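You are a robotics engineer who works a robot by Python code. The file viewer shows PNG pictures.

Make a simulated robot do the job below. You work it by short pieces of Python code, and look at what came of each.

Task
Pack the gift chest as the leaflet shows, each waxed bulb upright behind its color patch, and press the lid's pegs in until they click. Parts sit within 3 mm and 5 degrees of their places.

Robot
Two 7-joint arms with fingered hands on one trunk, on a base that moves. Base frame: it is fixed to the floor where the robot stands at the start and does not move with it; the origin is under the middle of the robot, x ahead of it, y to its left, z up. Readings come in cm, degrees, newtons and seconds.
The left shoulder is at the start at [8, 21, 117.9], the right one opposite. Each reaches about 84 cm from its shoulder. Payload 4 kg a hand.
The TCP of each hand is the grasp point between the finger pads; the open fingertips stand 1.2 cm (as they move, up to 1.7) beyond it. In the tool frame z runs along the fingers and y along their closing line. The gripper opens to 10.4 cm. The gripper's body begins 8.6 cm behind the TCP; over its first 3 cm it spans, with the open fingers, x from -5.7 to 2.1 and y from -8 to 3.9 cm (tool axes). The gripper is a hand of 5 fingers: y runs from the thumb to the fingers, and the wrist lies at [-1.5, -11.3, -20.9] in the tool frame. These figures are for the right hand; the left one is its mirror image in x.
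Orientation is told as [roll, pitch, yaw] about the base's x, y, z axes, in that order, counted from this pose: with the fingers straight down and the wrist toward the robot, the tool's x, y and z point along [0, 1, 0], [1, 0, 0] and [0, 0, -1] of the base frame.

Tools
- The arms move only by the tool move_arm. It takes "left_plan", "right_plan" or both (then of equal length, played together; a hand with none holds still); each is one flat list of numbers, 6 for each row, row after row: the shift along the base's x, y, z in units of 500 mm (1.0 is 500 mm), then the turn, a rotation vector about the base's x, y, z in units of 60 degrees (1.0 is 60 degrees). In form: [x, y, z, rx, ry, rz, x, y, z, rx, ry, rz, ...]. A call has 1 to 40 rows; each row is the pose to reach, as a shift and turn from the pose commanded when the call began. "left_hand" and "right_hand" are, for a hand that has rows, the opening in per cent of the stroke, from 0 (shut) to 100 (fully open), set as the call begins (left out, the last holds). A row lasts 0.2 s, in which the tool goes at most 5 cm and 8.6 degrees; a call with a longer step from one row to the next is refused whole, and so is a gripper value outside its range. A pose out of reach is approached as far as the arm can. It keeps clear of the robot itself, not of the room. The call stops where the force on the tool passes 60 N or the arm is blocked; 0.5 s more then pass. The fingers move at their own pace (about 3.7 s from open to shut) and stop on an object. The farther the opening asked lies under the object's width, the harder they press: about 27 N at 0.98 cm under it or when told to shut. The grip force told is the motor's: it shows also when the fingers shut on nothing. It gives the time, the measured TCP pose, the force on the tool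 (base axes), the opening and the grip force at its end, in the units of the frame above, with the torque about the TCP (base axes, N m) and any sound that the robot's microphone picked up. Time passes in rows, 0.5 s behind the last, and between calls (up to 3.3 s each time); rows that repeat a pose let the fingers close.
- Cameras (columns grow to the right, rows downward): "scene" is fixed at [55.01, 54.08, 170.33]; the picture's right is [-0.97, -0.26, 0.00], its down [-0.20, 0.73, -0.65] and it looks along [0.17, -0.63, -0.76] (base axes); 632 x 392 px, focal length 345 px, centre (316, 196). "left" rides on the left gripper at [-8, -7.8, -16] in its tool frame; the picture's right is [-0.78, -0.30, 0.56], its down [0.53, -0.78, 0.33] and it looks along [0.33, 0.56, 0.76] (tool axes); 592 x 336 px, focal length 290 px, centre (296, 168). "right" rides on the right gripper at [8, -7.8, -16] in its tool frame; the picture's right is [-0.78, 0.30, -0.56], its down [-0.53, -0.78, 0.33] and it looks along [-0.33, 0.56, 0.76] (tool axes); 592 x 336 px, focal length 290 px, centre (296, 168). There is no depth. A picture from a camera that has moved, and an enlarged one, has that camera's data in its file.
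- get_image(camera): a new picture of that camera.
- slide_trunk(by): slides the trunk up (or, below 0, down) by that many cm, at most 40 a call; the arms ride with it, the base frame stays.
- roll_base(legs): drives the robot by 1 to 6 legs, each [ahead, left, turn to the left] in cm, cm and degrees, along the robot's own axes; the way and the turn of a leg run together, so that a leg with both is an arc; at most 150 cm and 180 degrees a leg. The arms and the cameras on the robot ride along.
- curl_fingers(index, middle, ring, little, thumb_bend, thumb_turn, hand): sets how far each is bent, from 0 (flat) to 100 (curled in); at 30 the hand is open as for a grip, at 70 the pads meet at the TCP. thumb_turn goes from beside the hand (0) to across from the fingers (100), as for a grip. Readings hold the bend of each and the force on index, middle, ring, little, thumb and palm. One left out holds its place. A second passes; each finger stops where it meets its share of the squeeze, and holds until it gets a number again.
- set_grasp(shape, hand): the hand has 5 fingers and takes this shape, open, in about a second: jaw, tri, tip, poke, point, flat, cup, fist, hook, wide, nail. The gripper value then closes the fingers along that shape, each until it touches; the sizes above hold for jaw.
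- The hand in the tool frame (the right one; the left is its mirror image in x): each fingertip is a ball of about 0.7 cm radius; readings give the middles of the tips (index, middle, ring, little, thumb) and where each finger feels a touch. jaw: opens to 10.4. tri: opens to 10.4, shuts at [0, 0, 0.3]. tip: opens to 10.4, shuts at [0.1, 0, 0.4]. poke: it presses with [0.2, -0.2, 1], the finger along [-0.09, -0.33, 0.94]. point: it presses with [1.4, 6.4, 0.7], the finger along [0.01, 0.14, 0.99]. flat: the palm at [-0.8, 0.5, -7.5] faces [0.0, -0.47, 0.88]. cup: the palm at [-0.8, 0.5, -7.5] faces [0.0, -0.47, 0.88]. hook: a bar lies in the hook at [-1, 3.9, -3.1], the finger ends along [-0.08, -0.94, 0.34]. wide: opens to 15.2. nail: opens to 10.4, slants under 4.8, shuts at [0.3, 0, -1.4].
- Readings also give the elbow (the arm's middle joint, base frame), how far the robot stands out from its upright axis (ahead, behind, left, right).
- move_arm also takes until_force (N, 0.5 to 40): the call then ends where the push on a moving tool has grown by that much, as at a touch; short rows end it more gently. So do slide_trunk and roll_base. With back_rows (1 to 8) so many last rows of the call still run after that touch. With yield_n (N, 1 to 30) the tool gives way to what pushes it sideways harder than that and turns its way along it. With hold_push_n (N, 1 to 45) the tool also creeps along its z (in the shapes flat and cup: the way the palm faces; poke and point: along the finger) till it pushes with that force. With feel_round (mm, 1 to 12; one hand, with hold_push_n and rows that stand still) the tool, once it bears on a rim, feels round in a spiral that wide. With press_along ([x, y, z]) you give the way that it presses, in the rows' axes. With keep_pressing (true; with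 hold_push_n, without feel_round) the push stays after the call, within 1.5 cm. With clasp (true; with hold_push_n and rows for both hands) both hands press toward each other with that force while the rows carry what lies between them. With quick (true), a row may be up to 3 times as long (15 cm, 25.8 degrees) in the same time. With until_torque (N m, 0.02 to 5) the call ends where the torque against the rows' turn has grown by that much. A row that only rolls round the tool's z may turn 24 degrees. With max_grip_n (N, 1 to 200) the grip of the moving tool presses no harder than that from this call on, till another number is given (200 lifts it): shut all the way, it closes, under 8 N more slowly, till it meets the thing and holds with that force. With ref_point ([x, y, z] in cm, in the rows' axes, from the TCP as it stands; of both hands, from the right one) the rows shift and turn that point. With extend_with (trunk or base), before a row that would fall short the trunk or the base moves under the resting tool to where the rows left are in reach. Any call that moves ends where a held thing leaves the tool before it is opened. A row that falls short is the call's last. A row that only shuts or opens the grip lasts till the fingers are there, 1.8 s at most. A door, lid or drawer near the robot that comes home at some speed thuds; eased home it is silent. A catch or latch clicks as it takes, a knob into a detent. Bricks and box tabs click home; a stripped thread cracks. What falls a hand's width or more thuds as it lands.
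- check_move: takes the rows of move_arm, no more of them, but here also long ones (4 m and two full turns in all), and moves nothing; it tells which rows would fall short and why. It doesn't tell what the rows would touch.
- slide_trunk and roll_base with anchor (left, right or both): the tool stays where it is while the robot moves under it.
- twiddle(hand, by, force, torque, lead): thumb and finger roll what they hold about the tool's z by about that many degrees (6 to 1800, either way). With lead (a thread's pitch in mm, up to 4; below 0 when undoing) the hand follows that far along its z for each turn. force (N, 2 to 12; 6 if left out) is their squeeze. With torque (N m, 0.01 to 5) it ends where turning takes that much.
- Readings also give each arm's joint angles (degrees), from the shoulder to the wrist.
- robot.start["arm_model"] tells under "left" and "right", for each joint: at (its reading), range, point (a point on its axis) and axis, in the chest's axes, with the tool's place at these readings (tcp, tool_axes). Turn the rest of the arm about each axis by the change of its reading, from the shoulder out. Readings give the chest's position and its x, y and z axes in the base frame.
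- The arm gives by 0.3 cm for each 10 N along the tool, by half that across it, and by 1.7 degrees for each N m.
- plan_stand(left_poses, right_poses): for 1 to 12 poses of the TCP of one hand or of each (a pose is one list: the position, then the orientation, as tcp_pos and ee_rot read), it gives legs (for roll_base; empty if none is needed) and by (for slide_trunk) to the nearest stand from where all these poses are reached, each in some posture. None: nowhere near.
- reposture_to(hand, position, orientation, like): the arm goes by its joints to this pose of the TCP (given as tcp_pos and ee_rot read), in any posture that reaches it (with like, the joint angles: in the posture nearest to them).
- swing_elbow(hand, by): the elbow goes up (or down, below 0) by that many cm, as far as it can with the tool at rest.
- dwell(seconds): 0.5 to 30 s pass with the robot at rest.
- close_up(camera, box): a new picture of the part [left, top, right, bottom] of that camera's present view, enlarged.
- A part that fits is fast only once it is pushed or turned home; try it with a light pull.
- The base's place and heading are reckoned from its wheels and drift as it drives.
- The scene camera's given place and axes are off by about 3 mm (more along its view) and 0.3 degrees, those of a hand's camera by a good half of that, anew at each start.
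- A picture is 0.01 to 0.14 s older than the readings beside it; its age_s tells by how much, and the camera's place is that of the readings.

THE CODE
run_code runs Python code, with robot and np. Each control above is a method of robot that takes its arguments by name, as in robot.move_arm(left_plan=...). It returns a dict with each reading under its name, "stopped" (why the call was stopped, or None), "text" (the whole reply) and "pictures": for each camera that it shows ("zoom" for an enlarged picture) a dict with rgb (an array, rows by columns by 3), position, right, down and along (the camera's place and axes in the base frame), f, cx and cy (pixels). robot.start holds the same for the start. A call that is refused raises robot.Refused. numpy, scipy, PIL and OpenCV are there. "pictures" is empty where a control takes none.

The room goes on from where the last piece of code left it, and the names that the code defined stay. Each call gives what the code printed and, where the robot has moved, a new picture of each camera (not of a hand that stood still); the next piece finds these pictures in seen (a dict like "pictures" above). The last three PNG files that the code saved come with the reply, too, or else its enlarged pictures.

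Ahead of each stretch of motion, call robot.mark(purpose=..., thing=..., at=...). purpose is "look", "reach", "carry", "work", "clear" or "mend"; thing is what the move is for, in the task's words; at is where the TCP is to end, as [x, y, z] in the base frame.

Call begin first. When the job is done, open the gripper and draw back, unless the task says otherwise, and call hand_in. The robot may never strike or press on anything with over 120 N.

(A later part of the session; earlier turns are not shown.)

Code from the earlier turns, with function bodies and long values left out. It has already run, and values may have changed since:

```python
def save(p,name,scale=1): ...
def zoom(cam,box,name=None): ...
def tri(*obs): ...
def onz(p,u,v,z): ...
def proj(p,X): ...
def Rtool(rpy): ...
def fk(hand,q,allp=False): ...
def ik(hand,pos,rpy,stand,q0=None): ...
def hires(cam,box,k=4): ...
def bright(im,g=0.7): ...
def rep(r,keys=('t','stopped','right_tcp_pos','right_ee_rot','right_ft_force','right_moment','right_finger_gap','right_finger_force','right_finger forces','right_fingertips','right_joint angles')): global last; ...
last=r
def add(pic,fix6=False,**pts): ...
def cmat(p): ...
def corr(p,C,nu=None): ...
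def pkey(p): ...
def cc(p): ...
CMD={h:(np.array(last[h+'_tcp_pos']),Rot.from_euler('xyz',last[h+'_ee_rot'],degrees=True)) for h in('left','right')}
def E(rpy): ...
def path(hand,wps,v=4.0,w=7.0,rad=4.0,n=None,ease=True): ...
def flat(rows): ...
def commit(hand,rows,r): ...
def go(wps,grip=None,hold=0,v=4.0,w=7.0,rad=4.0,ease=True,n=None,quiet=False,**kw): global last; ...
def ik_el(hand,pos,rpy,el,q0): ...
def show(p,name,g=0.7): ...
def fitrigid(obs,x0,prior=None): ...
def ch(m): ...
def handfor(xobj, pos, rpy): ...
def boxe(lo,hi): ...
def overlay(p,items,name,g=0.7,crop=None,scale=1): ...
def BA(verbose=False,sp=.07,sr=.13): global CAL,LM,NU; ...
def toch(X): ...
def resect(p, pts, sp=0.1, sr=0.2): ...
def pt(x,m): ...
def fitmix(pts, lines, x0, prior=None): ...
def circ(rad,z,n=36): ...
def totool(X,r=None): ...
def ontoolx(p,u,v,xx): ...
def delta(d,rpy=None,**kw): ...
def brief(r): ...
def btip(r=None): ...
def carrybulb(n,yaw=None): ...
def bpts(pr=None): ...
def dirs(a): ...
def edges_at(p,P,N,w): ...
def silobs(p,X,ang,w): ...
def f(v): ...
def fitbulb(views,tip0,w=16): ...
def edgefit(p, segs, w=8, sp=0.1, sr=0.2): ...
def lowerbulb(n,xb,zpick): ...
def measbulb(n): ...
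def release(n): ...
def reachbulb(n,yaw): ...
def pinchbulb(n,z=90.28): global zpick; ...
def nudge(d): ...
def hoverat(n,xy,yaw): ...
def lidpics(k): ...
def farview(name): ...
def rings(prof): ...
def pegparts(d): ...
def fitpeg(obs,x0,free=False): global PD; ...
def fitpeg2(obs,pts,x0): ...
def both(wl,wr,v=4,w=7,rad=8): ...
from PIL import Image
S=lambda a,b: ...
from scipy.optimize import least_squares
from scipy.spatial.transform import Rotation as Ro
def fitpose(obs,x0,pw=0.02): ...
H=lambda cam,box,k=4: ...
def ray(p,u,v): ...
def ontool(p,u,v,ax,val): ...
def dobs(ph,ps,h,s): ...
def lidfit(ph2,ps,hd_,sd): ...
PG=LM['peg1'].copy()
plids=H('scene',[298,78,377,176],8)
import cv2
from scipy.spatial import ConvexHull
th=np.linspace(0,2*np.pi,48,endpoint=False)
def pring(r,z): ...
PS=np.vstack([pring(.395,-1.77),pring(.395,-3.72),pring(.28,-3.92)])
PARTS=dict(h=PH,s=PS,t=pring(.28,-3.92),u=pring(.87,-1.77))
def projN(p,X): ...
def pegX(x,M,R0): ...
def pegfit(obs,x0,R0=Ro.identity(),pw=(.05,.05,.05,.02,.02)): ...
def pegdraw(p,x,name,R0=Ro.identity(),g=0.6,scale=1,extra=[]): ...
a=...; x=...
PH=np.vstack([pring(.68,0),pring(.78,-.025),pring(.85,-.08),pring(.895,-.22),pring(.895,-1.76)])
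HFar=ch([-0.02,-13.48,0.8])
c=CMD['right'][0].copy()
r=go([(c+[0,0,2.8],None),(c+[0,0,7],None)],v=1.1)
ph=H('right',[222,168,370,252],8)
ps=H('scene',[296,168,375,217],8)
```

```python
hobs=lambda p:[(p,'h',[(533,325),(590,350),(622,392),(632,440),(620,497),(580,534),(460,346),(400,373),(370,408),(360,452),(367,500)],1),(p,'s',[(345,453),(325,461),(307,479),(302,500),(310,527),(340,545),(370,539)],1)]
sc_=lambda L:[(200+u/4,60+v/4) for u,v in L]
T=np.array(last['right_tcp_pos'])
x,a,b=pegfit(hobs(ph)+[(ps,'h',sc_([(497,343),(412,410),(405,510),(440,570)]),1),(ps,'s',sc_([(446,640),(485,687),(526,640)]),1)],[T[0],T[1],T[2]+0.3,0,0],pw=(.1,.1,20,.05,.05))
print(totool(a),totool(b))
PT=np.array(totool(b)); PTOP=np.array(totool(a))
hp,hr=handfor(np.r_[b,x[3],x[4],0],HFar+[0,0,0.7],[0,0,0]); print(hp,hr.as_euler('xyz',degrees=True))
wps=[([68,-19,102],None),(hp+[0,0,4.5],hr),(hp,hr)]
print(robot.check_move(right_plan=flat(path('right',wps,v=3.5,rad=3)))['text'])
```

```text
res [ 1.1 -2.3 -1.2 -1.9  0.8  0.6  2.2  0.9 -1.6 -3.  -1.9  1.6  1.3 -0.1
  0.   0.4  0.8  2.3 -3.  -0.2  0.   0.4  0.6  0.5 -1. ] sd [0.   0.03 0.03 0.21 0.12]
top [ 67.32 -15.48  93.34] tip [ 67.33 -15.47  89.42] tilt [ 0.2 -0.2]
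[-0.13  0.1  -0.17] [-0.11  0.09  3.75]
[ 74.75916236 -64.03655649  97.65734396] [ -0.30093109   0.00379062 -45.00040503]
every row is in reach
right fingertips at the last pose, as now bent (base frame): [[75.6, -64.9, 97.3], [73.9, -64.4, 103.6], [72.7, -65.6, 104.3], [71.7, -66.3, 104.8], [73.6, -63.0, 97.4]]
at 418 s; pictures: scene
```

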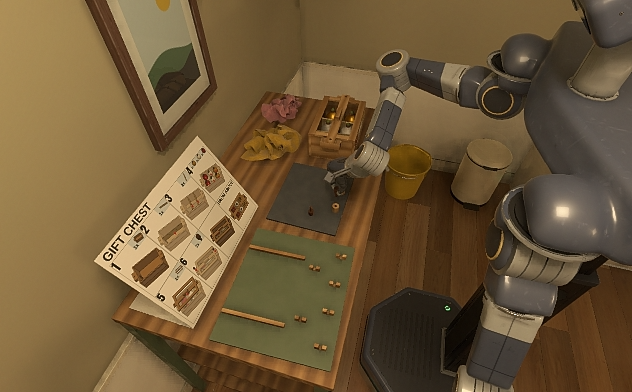

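```python
hp=HFar+[0,0.08,4.25]
r=go([([68,-19,102],None),(hp+[0,0,4.6],None),(hp,None)],v=3.5,rad=3)
ph=H('right',[222,168,370,294],8); show(ph,'b.png',g=0.55)
ps=H('scene',[302,68,381,117],8); overlay(ps,[],'a.png',crop=(240,100,460,290),scale=5)
```

```text
t 422.4
stopped None
right_tcp_pos [74.75, -64.33, 97.32]
right_ee_rot [0.0, -0.1, -44.9]
right_ft_force [-0.1, 0.1, 0.2]
right_moment [-0.02, -0.01, 0.0]
right_finger_gap 1.1
right_finger_force 5.3
right_finger forces [6.2, 0.0, 0.1, 0.0, 6.3, 0.0]
right_fingertips [[0.07, 1.31, 0.35], [-0.81, -0.27, -5.91], [-2.54, -0.35, -6.47], [-3.69, -0.6, -7.0], [0.13, -1.48, 0.37]]
right_joint angles [76.2, 83.3, -101.1, 62.0, 63.8, -47.0, 43.9]
* right_touch [[0.1, 0.81, 0.43], None, None, None, [0.12, -0.87, 0.35]]
* right joints allow a turn about the tool's z of [80.0, -70.0]
cmd [ 74.77 -64.13  97.46] [  0.   0. -45.]
at 422 s; pictures: scene, right, b.png, a.png
```

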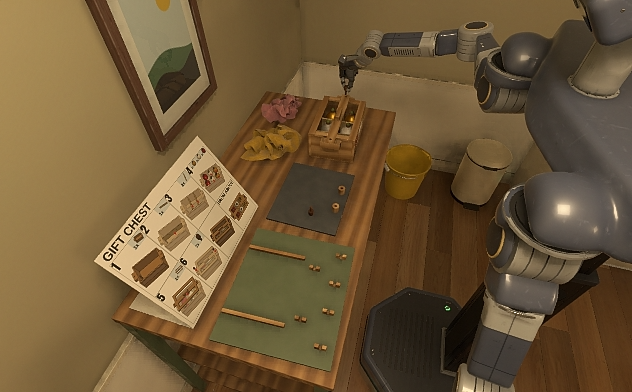

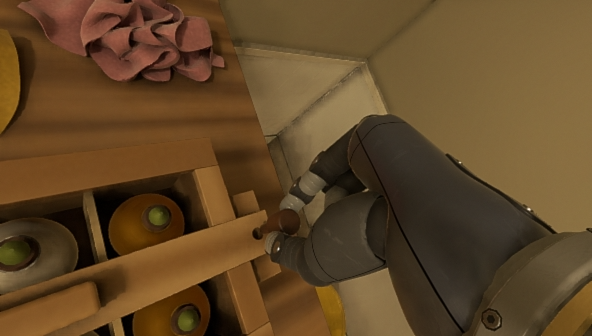

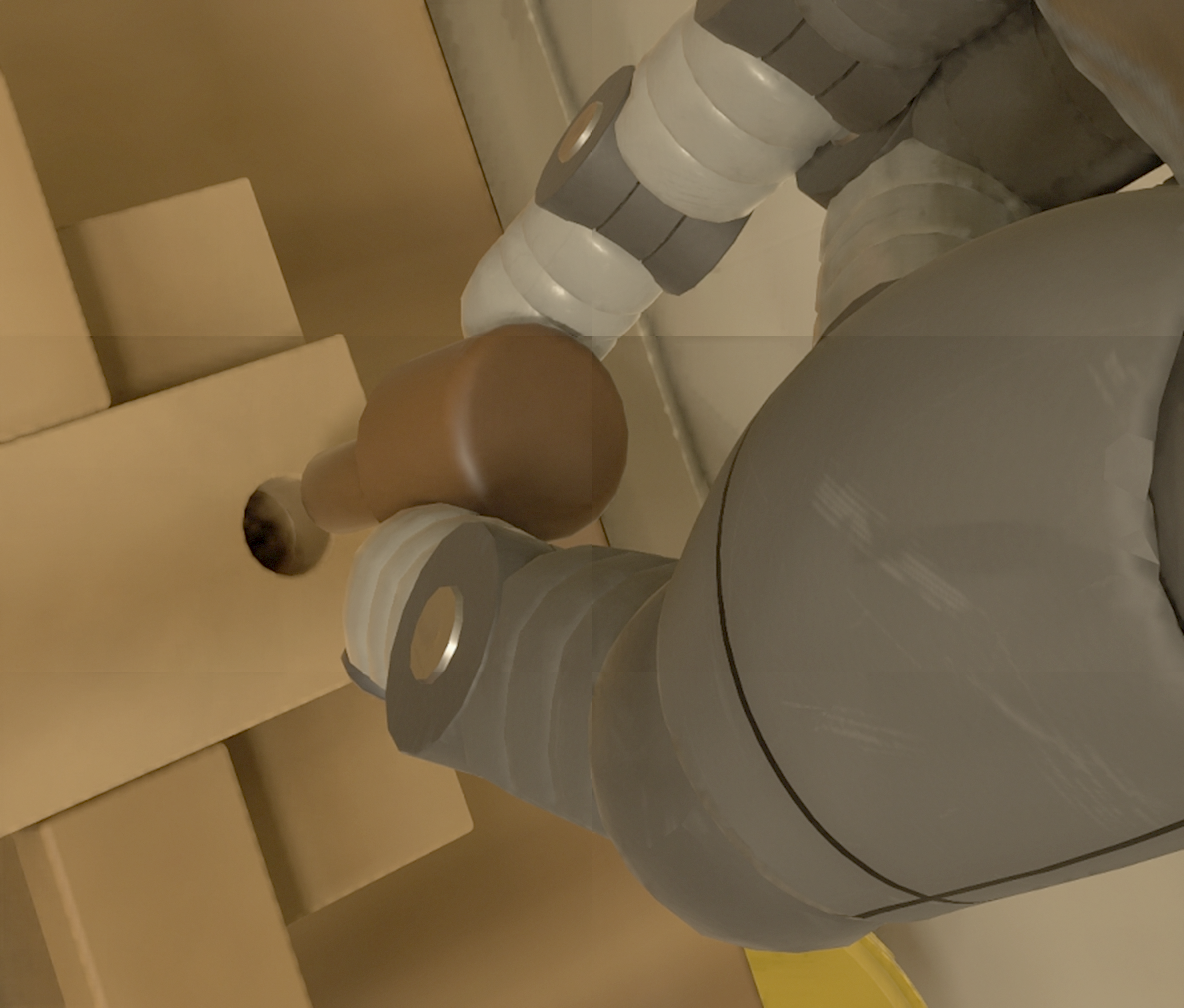

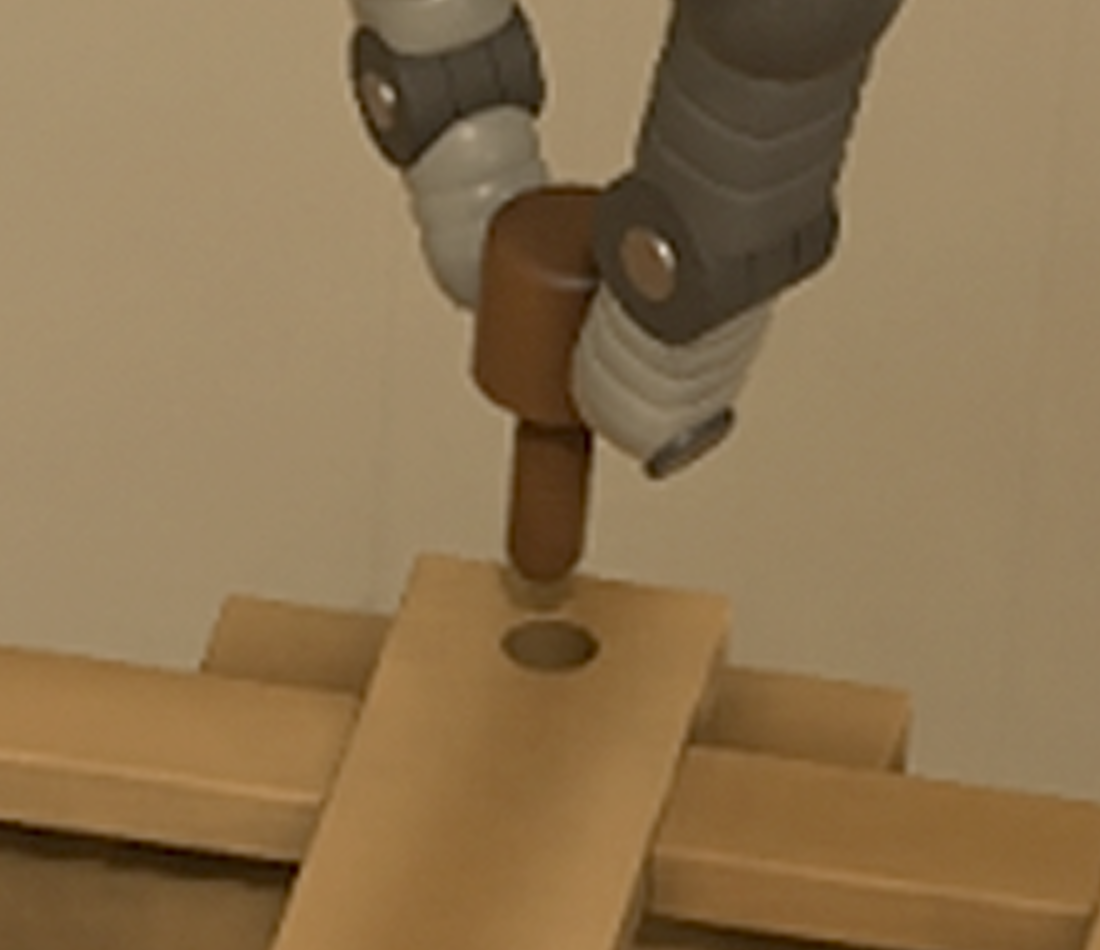

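```python
def reg(p,X,uv):
    q=dict(p); d=np.array(uv)-projN(p,np.array([X]))[0]; q['cx']=p['cx']+d[0]; q['cy']=p['cy']+d[1]; print('reg',np.round(d,1)); return q
ph2=reg(ph,HFar,(288,526)); ps2=reg(ps,HFar,(349.9,228.8))
sc_=lambda L:[(240+u/5,100+v/5) for u,v in L]
T=np.array(last['right_tcp_pos'])
obs=[(ph2,'h',[(530,324),(585,345),(618,385),(628,435),(615,495),(575,533),(455,344),(395,368),(366,405),(356,450),(363,497)],.5),(ph2,'s',[(345,445),(322,455),(305,471),(301,492),(311,519),(340,534),(368,528)],.5),
(ps2,'h',sc_([(570,186),(484,245),(474,370),(520,417)]),2),(ps2,'s',sc_([(514,440),(508,540),(543,582),(583,545),(589,450)]),2)]
x,a,b=pegfit(obs,[T[0],T[1],T[2]+0.3,0,0],pw=(.1,.1,10,.05,.05))
print('tip-hole',np.round(b-HFar,2),'top-hole',np.round(a-HFar,2),totool(a),totool(b))
pegdraw(ph2,x,'b.png',extra=[HFar+pring(.485,0),HFar+pring(.485,-.8)])
```

```text
reg [2.  3.2]
reg [ 0.2 -0.1]
res [-0.4 -1.1 -0.9 -2.2 -1.5 -1.5  0.1  0.3 -1.5 -2.3 -1.7 -0.3 -0.9  0.6
  0.9  0.8  0.1 -0.1 -2.6 -0.9 -1.5 -4.1  0.5 -1.  -2.1 -1.1 -2.5] sd [0.01 0.02 0.03 0.32 0.21]
top [ 74.81 -64.22  97.84] tip [ 74.92 -64.36  93.92] tilt [-2.1 -1.6]
tip-hole [ 0.14 -0.15  0.71] top-hole [ 0.03 -0.01  4.63] [ 0.12 -0.04 -0.52] [0.1  0.14 3.4 ]
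at 422 s; pictures: b.png
```

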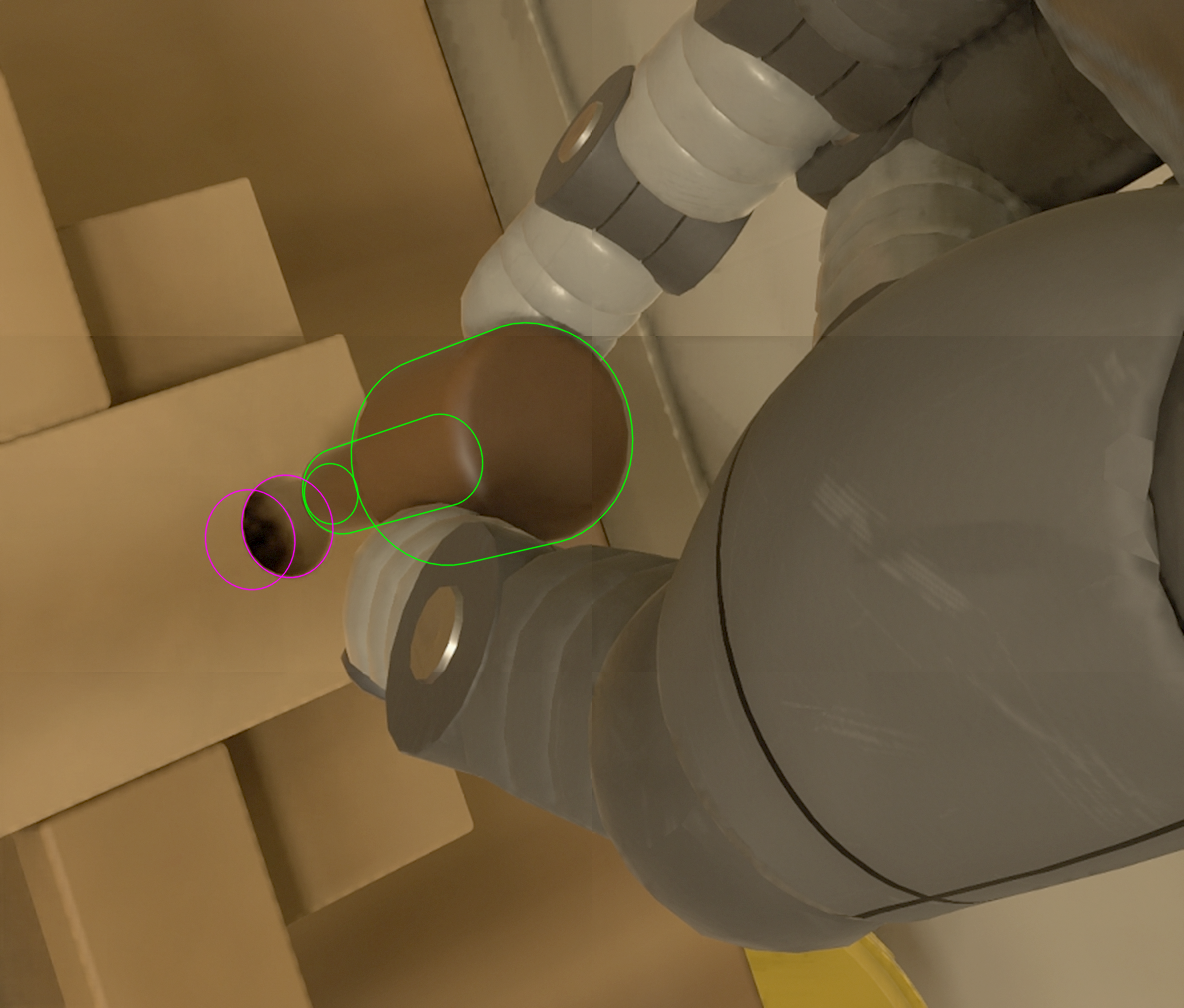

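```python
c=CMD['right'][0].copy(); Rn=Ro.from_rotvec(np.radians([2.1,1.6,0]))*CMD['right'][1]
r=go([(c+[-0.03,-0.07,-0.62],Rn)],v=0.3,w=1.5)
ph=H('right',[222,168,370,294],8); show(ph,'b.png',g=0.55)
ps=H('scene',[302,68,381,117],8); overlay(ps,[],'a.png',crop=(240,100,460,290),scale=5)
```

```text
t 423.6
stopped None
right_tcp_pos [74.84, -64.27, 96.91]
right_ee_rot [0.2, 2.5, -44.9]
right_ft_force [-0.4, -0.4, -0.3]
right_moment [0.01, -0.01, 0.0]
right_finger_gap 1.05
right_finger_force 5.6
right_finger forces [5.7, 0.0, 0.0, 0.0, 5.7, 0.0]
right_fingertips [[0.13, 1.4, 0.5], [-0.81, -0.27, -5.91], [-2.54, -0.35, -6.47], [-3.69, -0.6, -7.0], [-0.01, -1.38, 0.23]]
right_joint angles [74.7, 82.7, -100.2, 58.9, 67.3, -48.6, 40.0]
* right_touch [[0.08, 0.91, 0.48], None, None, None, [0.04, -0.78, 0.31]]
* right joints allow a turn about the tool's z of [80.0, -70.0]
cmd [ 74.74 -64.2   96.84] [  0.35   2.62 -44.99]
at 424 s; pictures: scene, right, b.png, a.png
```

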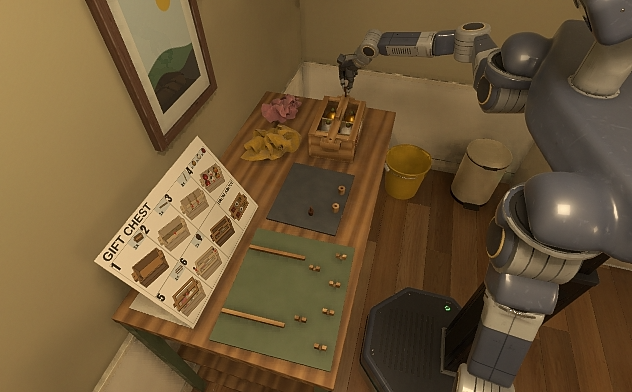

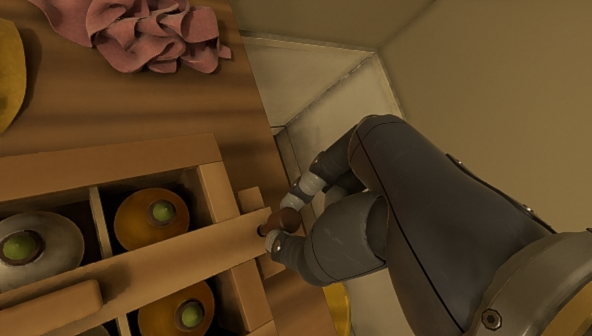

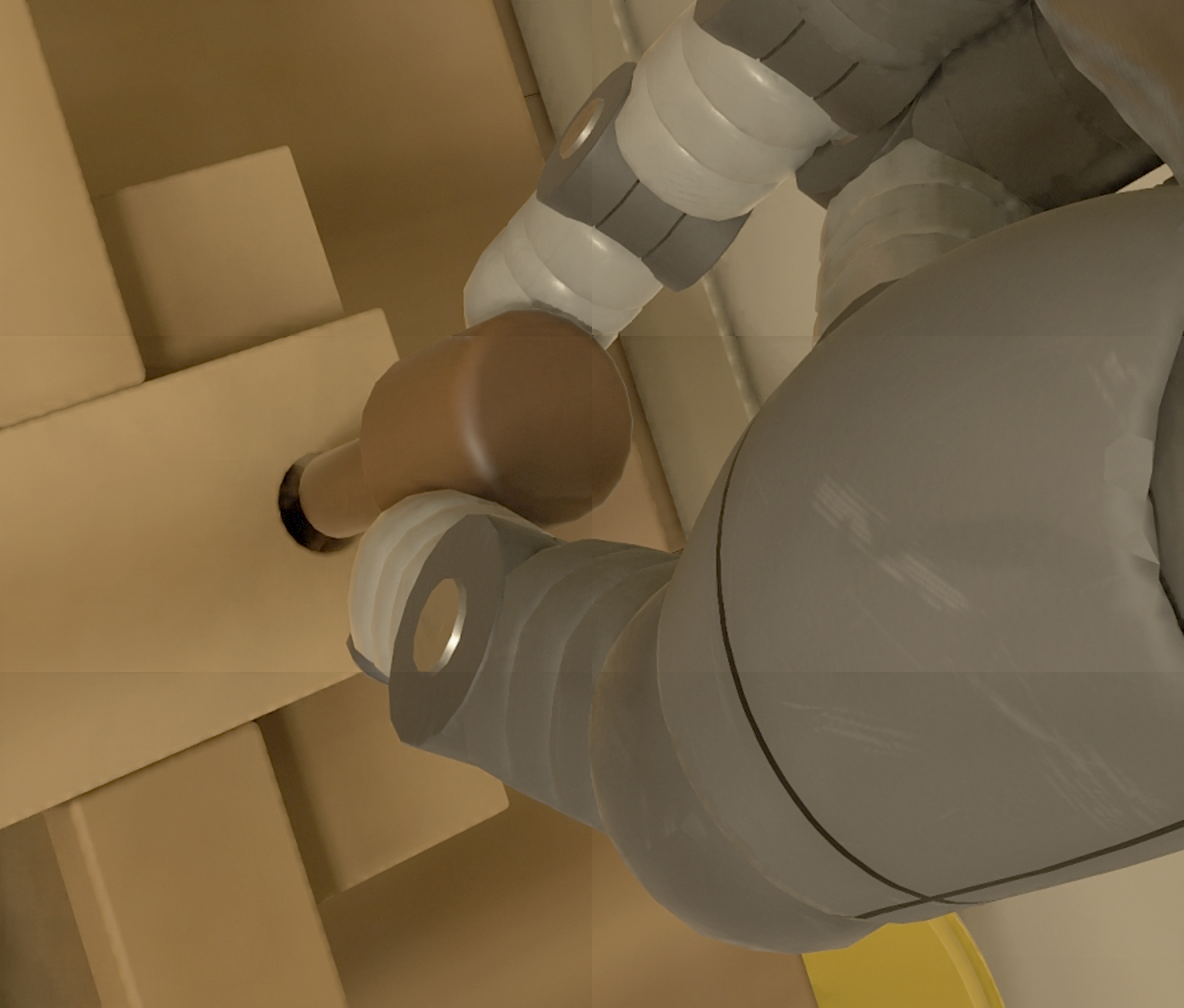

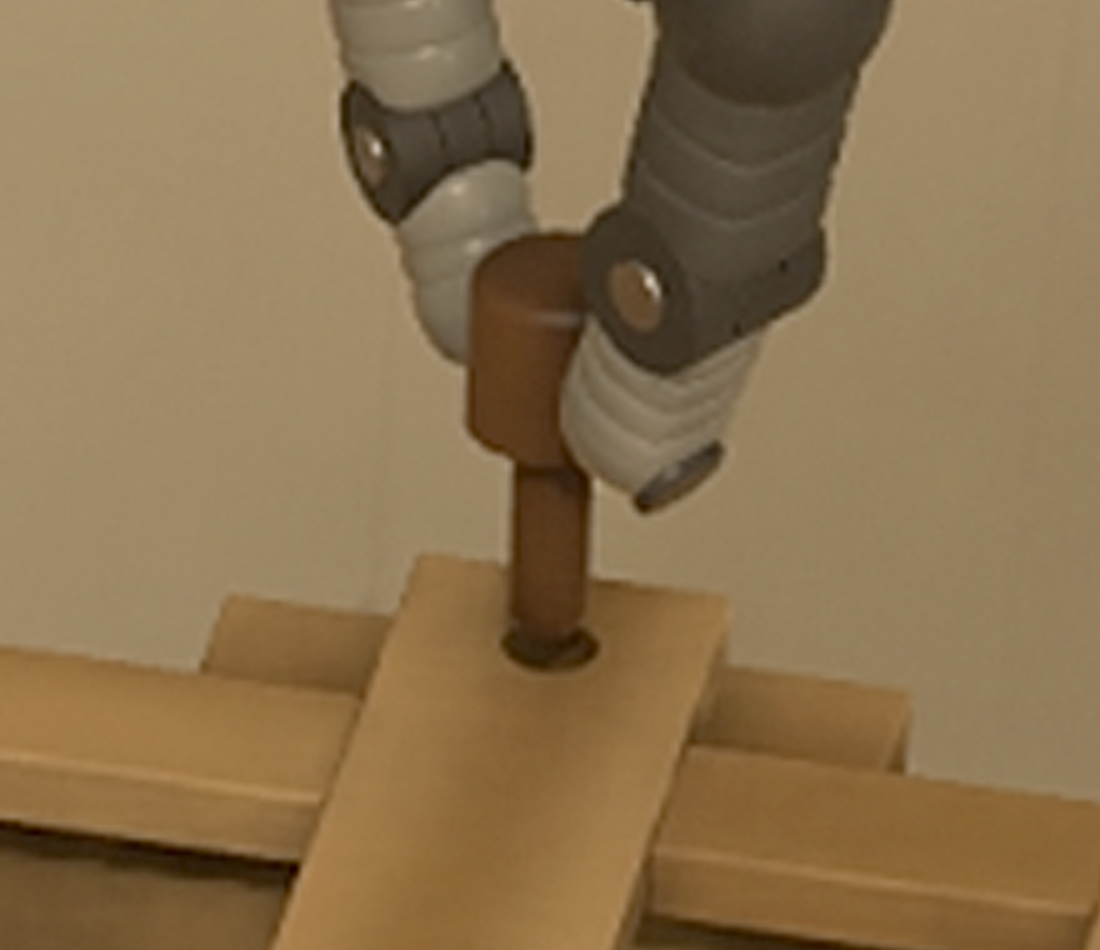

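```python
c=CMD['right'][0].copy()
r=go([(c+[-0.02,0.03,-0.6],None),(c+[-0.06,0.06,-2.4],None)],v=0.25,rad=0.1,until_force=3,hold=1)
print([l for l in r['text'].split('\n') if 'sound' in l or 'click' in l or 'heard' in l])
ph=H('right',[222,168,370,294],8); show(ph,'b.png',g=0.55)
ps=H('scene',[302,68,381,117],8); overlay(ps,[],'a.png',crop=(240,100,460,290),scale=5)
```

```text
t 425.9
stopped stopped in row 9 (right hand): the force on the tool changed by as much as was asked; the commanded pose now lies on the row's line, as far along as the tool got
right_tcp_pos [74.77, -64.45, 95.46]
right_ee_rot [0.3, 2.4, -45.0]
right_ft_force [1.5, -0.9, -2.2]
right_moment [-0.05, -0.04, -0.01]
right_finger_gap 1.24
right_finger_force 6.0
right_finger forces [6.3, 0.0, 0.0, 0.0, 5.3, 0.1]
right_fingertips [[0.02, 1.35, 0.39], [-0.81, -0.27, -5.91], [-2.54, -0.35, -6.47], [-3.69, -0.6, -7.0], [-0.04, -1.46, 0.36]]
right_joint angles [74.5, 81.1, -100.4, 57.9, 66.0, -47.4, 40.0]
* right_touch [[0.13, 0.91, 0.52], None, None, None, [0.02, -0.89, 0.3]]
* right joints allow a turn about the tool's z of [80.0, -60.0]
* stopped in row 9 (right hand) the force on the tool changed by as much as was asked; the commanded pose now lies on the row's line, as far along as the tool got
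cmd [ 74.77 -64.45  95.46] [  0.35   2.62 -44.99]
[]
at 426 s; pictures: scene, right, b.png, a.png
```

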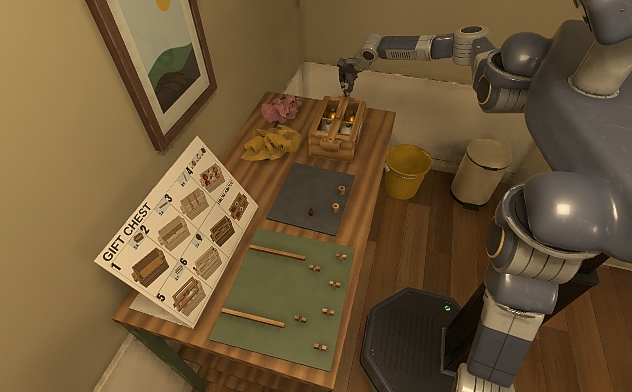

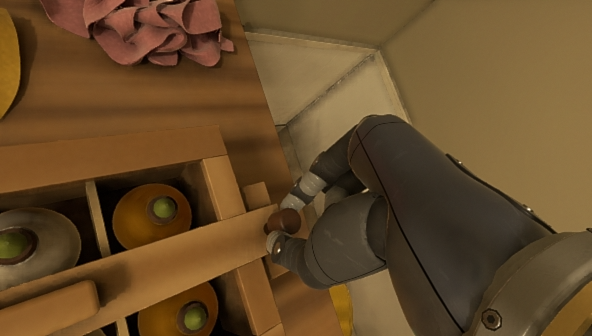

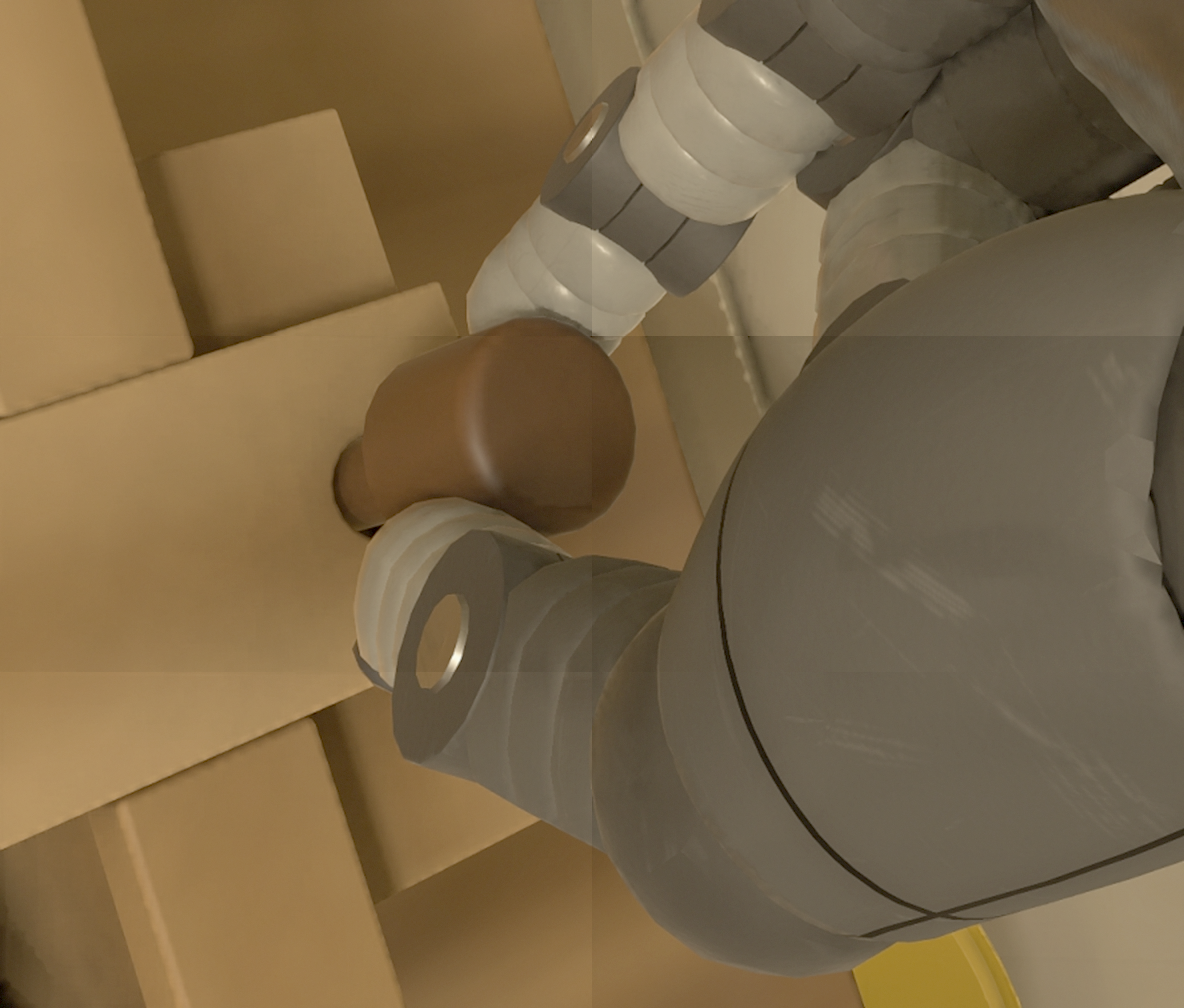

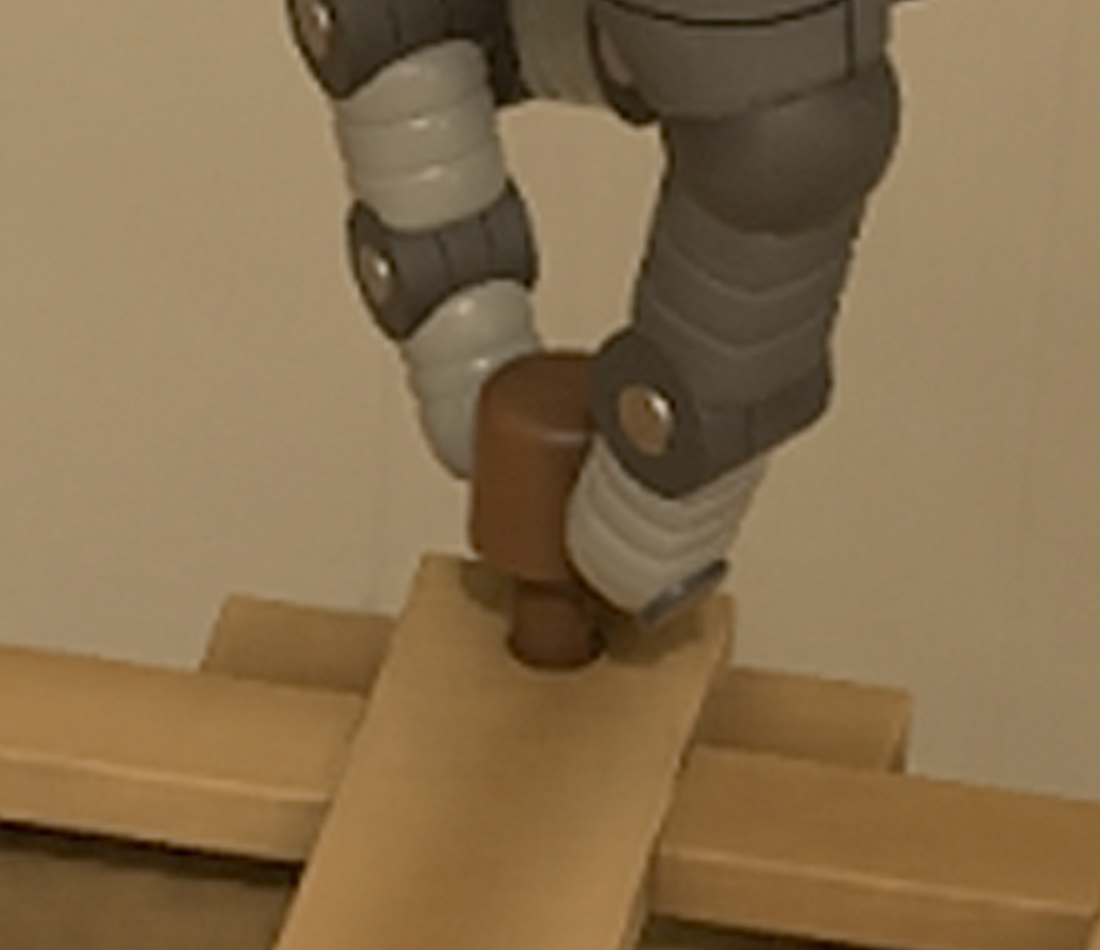

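```python
CMD['right']=(np.array([74.70,-64.157,95.46]),CMD['right'][1])
r=go([],grip=26,quiet=True)
robot.mark(purpose="work", thing="peg", at=[74.77,-64.2,96.0])
r=go([([74.7,-64.2,97.6],None),([74.7,-64.3,99.6],[4,-16,-45])],v=2,w=7,rad=1,quiet=True)
ph=H('right',[222,168,370,294],8); show(ph,'c.png',g=0.55); phf=ph
r=robot.set_grasp(shape='poke',hand='right'); last=r
print(r['right_tcp_pos'],r['right_ee_rot'],r['right_fingertips'])
ph=H('right',[222,168,370,294],8); show(ph,'b.png',g=0.55)
ps=H('scene',[302,68,381,117],8); overlay(ps,[],'a.png',crop=(240,60,460,290),scale=4)
```

```text
[74.7, -64.37, 99.77] [3.8, -15.7, -45.1] [[0.17, 0.35, 0.43], [-0.86, -0.33, -4.07], [-2.53, -0.71, -4.97], [-3.92, -0.78, -5.46], [0.99, -0.02, -3.9]]
at 431 s; pictures: scene, right, c.png, b.png, a.png
```

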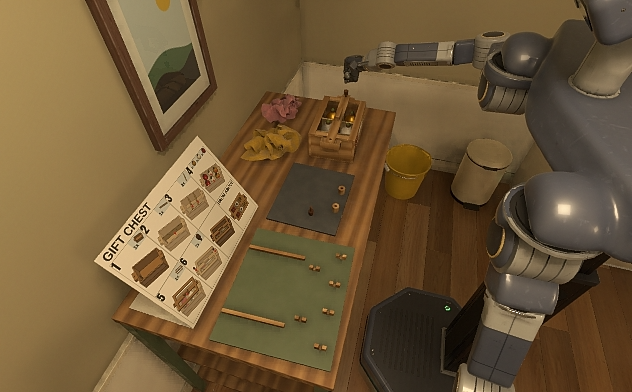

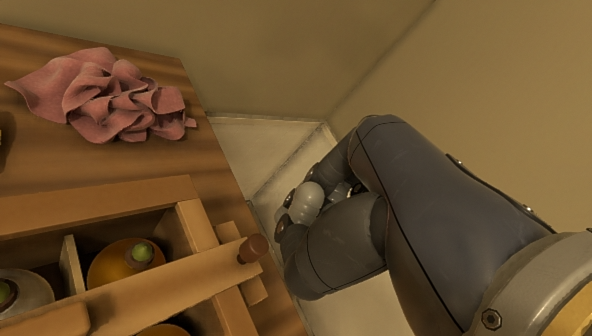

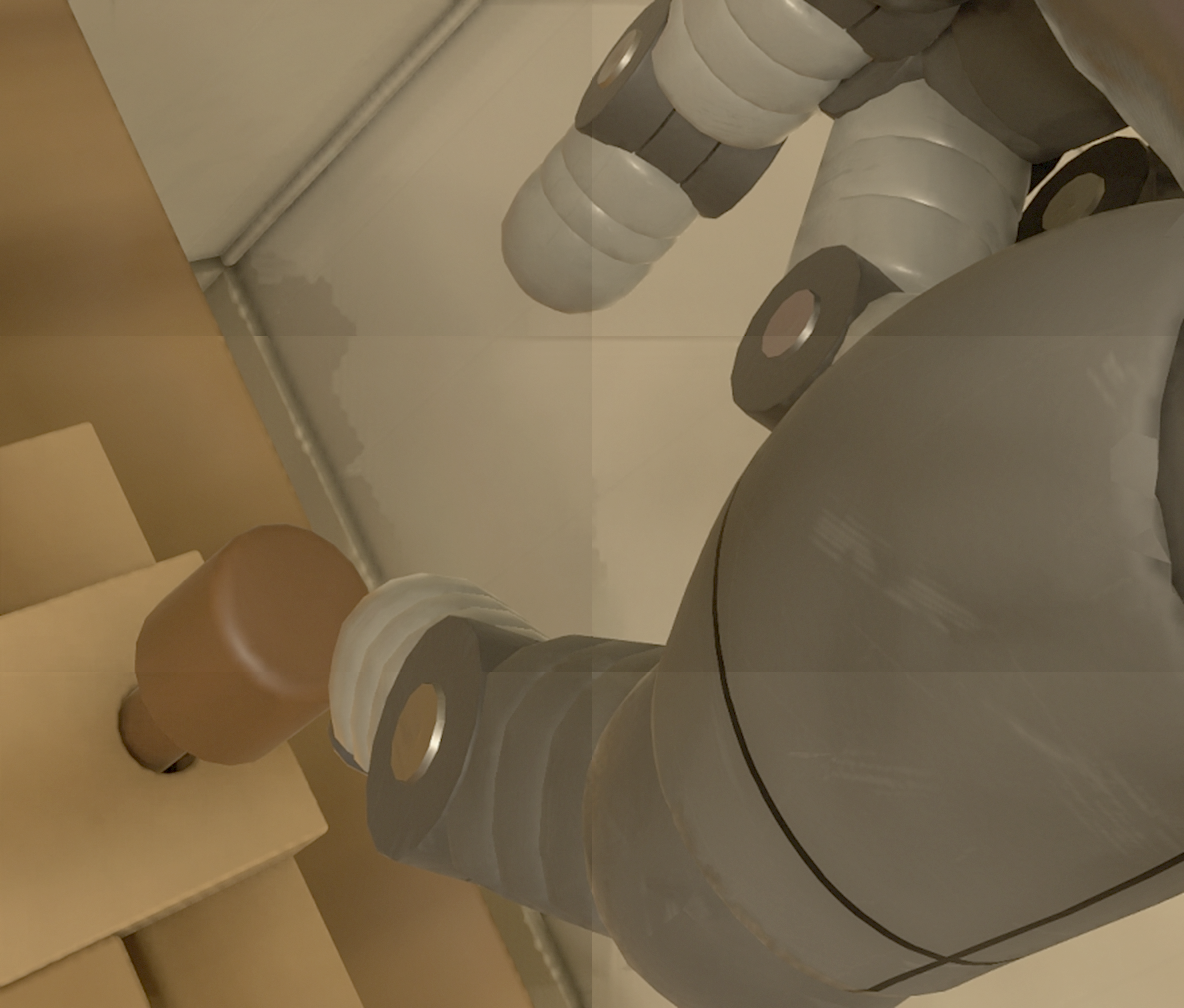

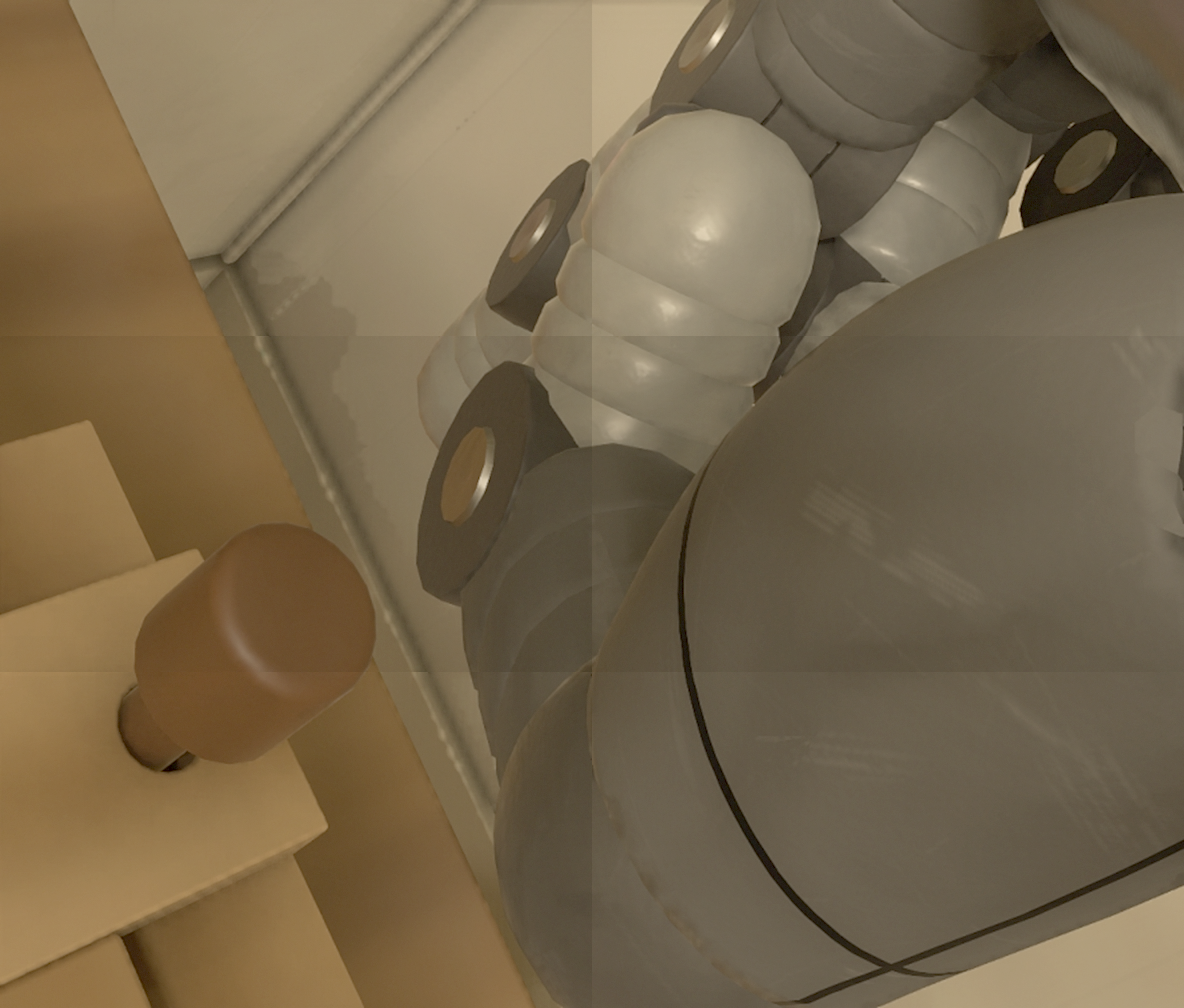

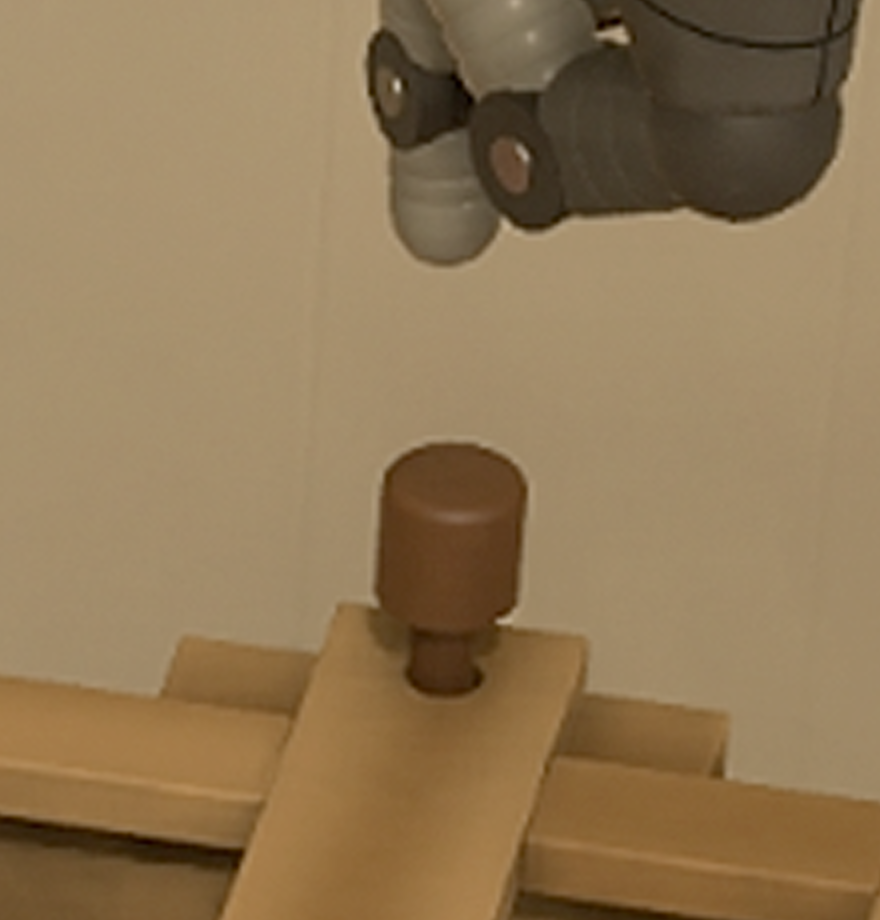

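```python
sc_=lambda L:[(240+u/4,60+v/4) for u,v in L]
ph2=reg(ph,HFar+[-.05,0,0],(160,727))
obs=[(ph2,'h',[(275,523),(330,542),(365,582),(375,625),(360,675),(320,713),(270,752),(230,763),(180,745),(145,700),(135,660),(155,607),(210,557)],.5),
(ps,'h',sc_([(455,443),(383,485),(377,595),(445,631),(519,600),(526,490)]),2),(ps,'s',sc_([(411,650),(474,650)]),2)]
x,a,b=pegfit(obs,[*(HFar+[0,0,2.8]),0,0],pw=(.1,.1,3,.05,.05)); print(np.round(a-HFar,2),np.round(b-HFar,2))
Rt=Rtool(last['right_ee_rot']); Rt=Rt.as_matrix() if hasattr(Rt,'as_matrix') else Rt
off=Rt@np.array([0.17,0.3,0.42]); print(off)
tg=np.r_[(0.5*(a+HFar))[:2],a[2]+0.65]-off; print(tg)
r=go([(tg+[0,0.05,1.5],None),(tg+[0,0.05,0.25],None)],v=1.0,rad=0.7,quiet=True); print(r['right_tcp_pos'],np.array(r['right_tcp_pos'])+off-a)
ps=H('scene',[302,68,381,117],8); overlay(ps,[],'a.png',crop=(240,60,460,290),scale=4)
```

```text
reg [-16.7  11.7]
res [ 0.6 -0.9 -0.5 -0.3 -0.5 -0.2 -0.3 -0.4 -1.2 -1.1  0.7  1.6 -0.  -4.3
 -1.8 -1.7 -3.9  0.7 -0.  -0.6  0.1] sd [0.02 0.04 0.04 1.28 0.52]
top [ 74.77 -64.21  96.03] tip [ 74.83 -64.65  92.13] tilt [-6.5 -0.8]
[0.   0.   2.81] [ 0.05 -0.44 -1.08]
[ 0.42162617 -0.1433594  -0.31141524]
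[ 74.3527775  -64.0663581   96.98659593]
[74.36, -64.14, 97.41] [ 0.00712994 -0.07446703  1.07340407]
at 432 s; pictures: scene, right, a.png
```

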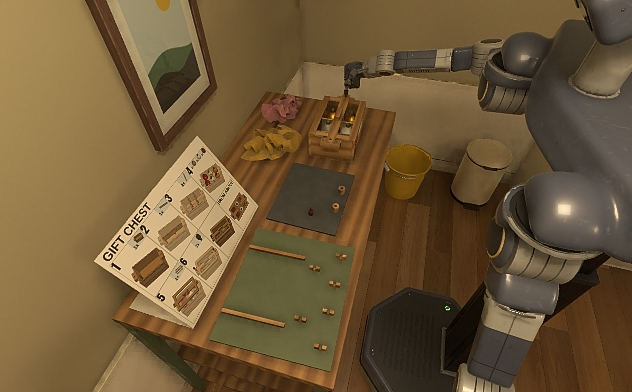

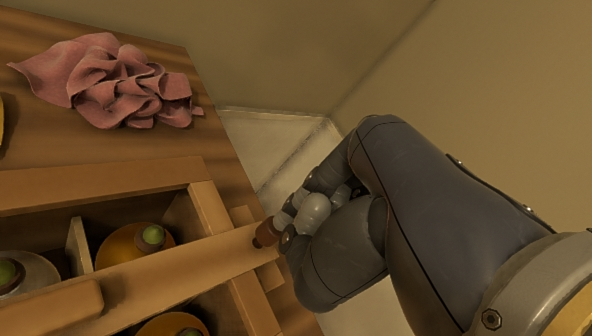

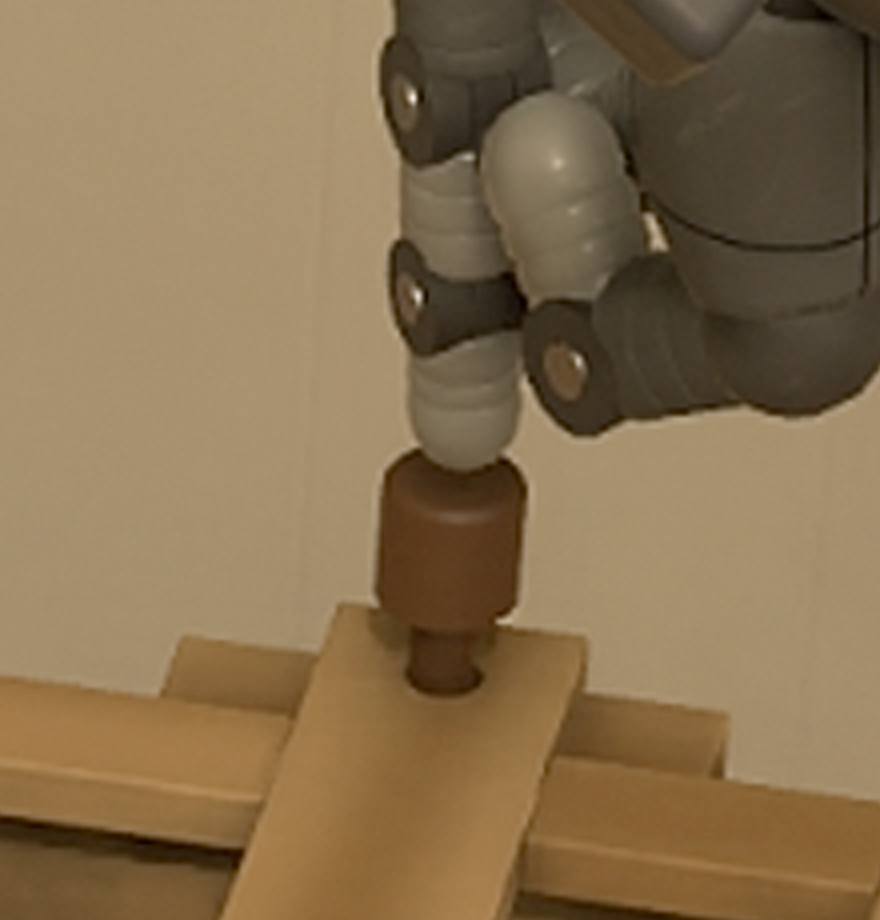

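```python
c=CMD['right'][0].copy(); c_press=c.copy()
r=go([(c+[0.07,0,-0.4],None),(c+[0.07,0,-2.6],None)],v=0.2,rad=0.1,until_force=28,hold=1)
print([l for l in r['text'].split('\n') if not l.startswith(('left','right'))])
ph=H('right',[222,168,370,294],8); show(ph,'b.png',g=0.55)
ps=H('scene',[302,68,381,117],8); overlay(ps,[],'a.png',crop=(240,60,460,290),scale=4)
```

```text
t 435.8
stopped None
right_tcp_pos [74.42, -64.12, 95.67]
right_ee_rot [4.2, -16.7, -45.0]
right_ft_force [0.1, -1.0, 14.9]
right_moment [-0.03, -0.1, 0.01]
right_finger_gap 0.0
right_finger_force 0.1
right_finger forces [14.9, 0.0, 0.0, 0.0, 0.1, 0.0]
right_fingertips [[0.19, -0.09, 0.34], [-0.89, -0.34, -4.79], [-2.42, -0.7, -5.52], [-3.69, -0.93, -6.15], [0.71, -0.36, -4.12]]
right_joint angles [85.9, 72.9, -101.7, 73.5, 28.6, -35.0, 67.3]
* right_touch [[0.42, 0.28, 1.08], None, None, None, None]
* right joints allow a turn about the tool's z of [120.0, -30.0]
* heard snap
cmd [ 74.42 -64.02  94.64] [  4. -16. -45.]
['t: 435.8', 'trunk travel left (down, up): [-65.8, 18.2]', 'robot x, y, heading: [23.66, -2.02, -0.4]', 'stands out: [53.2, 27.0, 71.1, 66.8]', 'chest position: [23.47, -1.74, 128.31]', 'chest axes: [[1.0, -0.0032, 0.0], [0.0032, 1.0, -0.0015], [0.0, 0.0015, 1.0]]', 'heard: snap']
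at 436 s; pictures: scene, right, b.png, a.png
```

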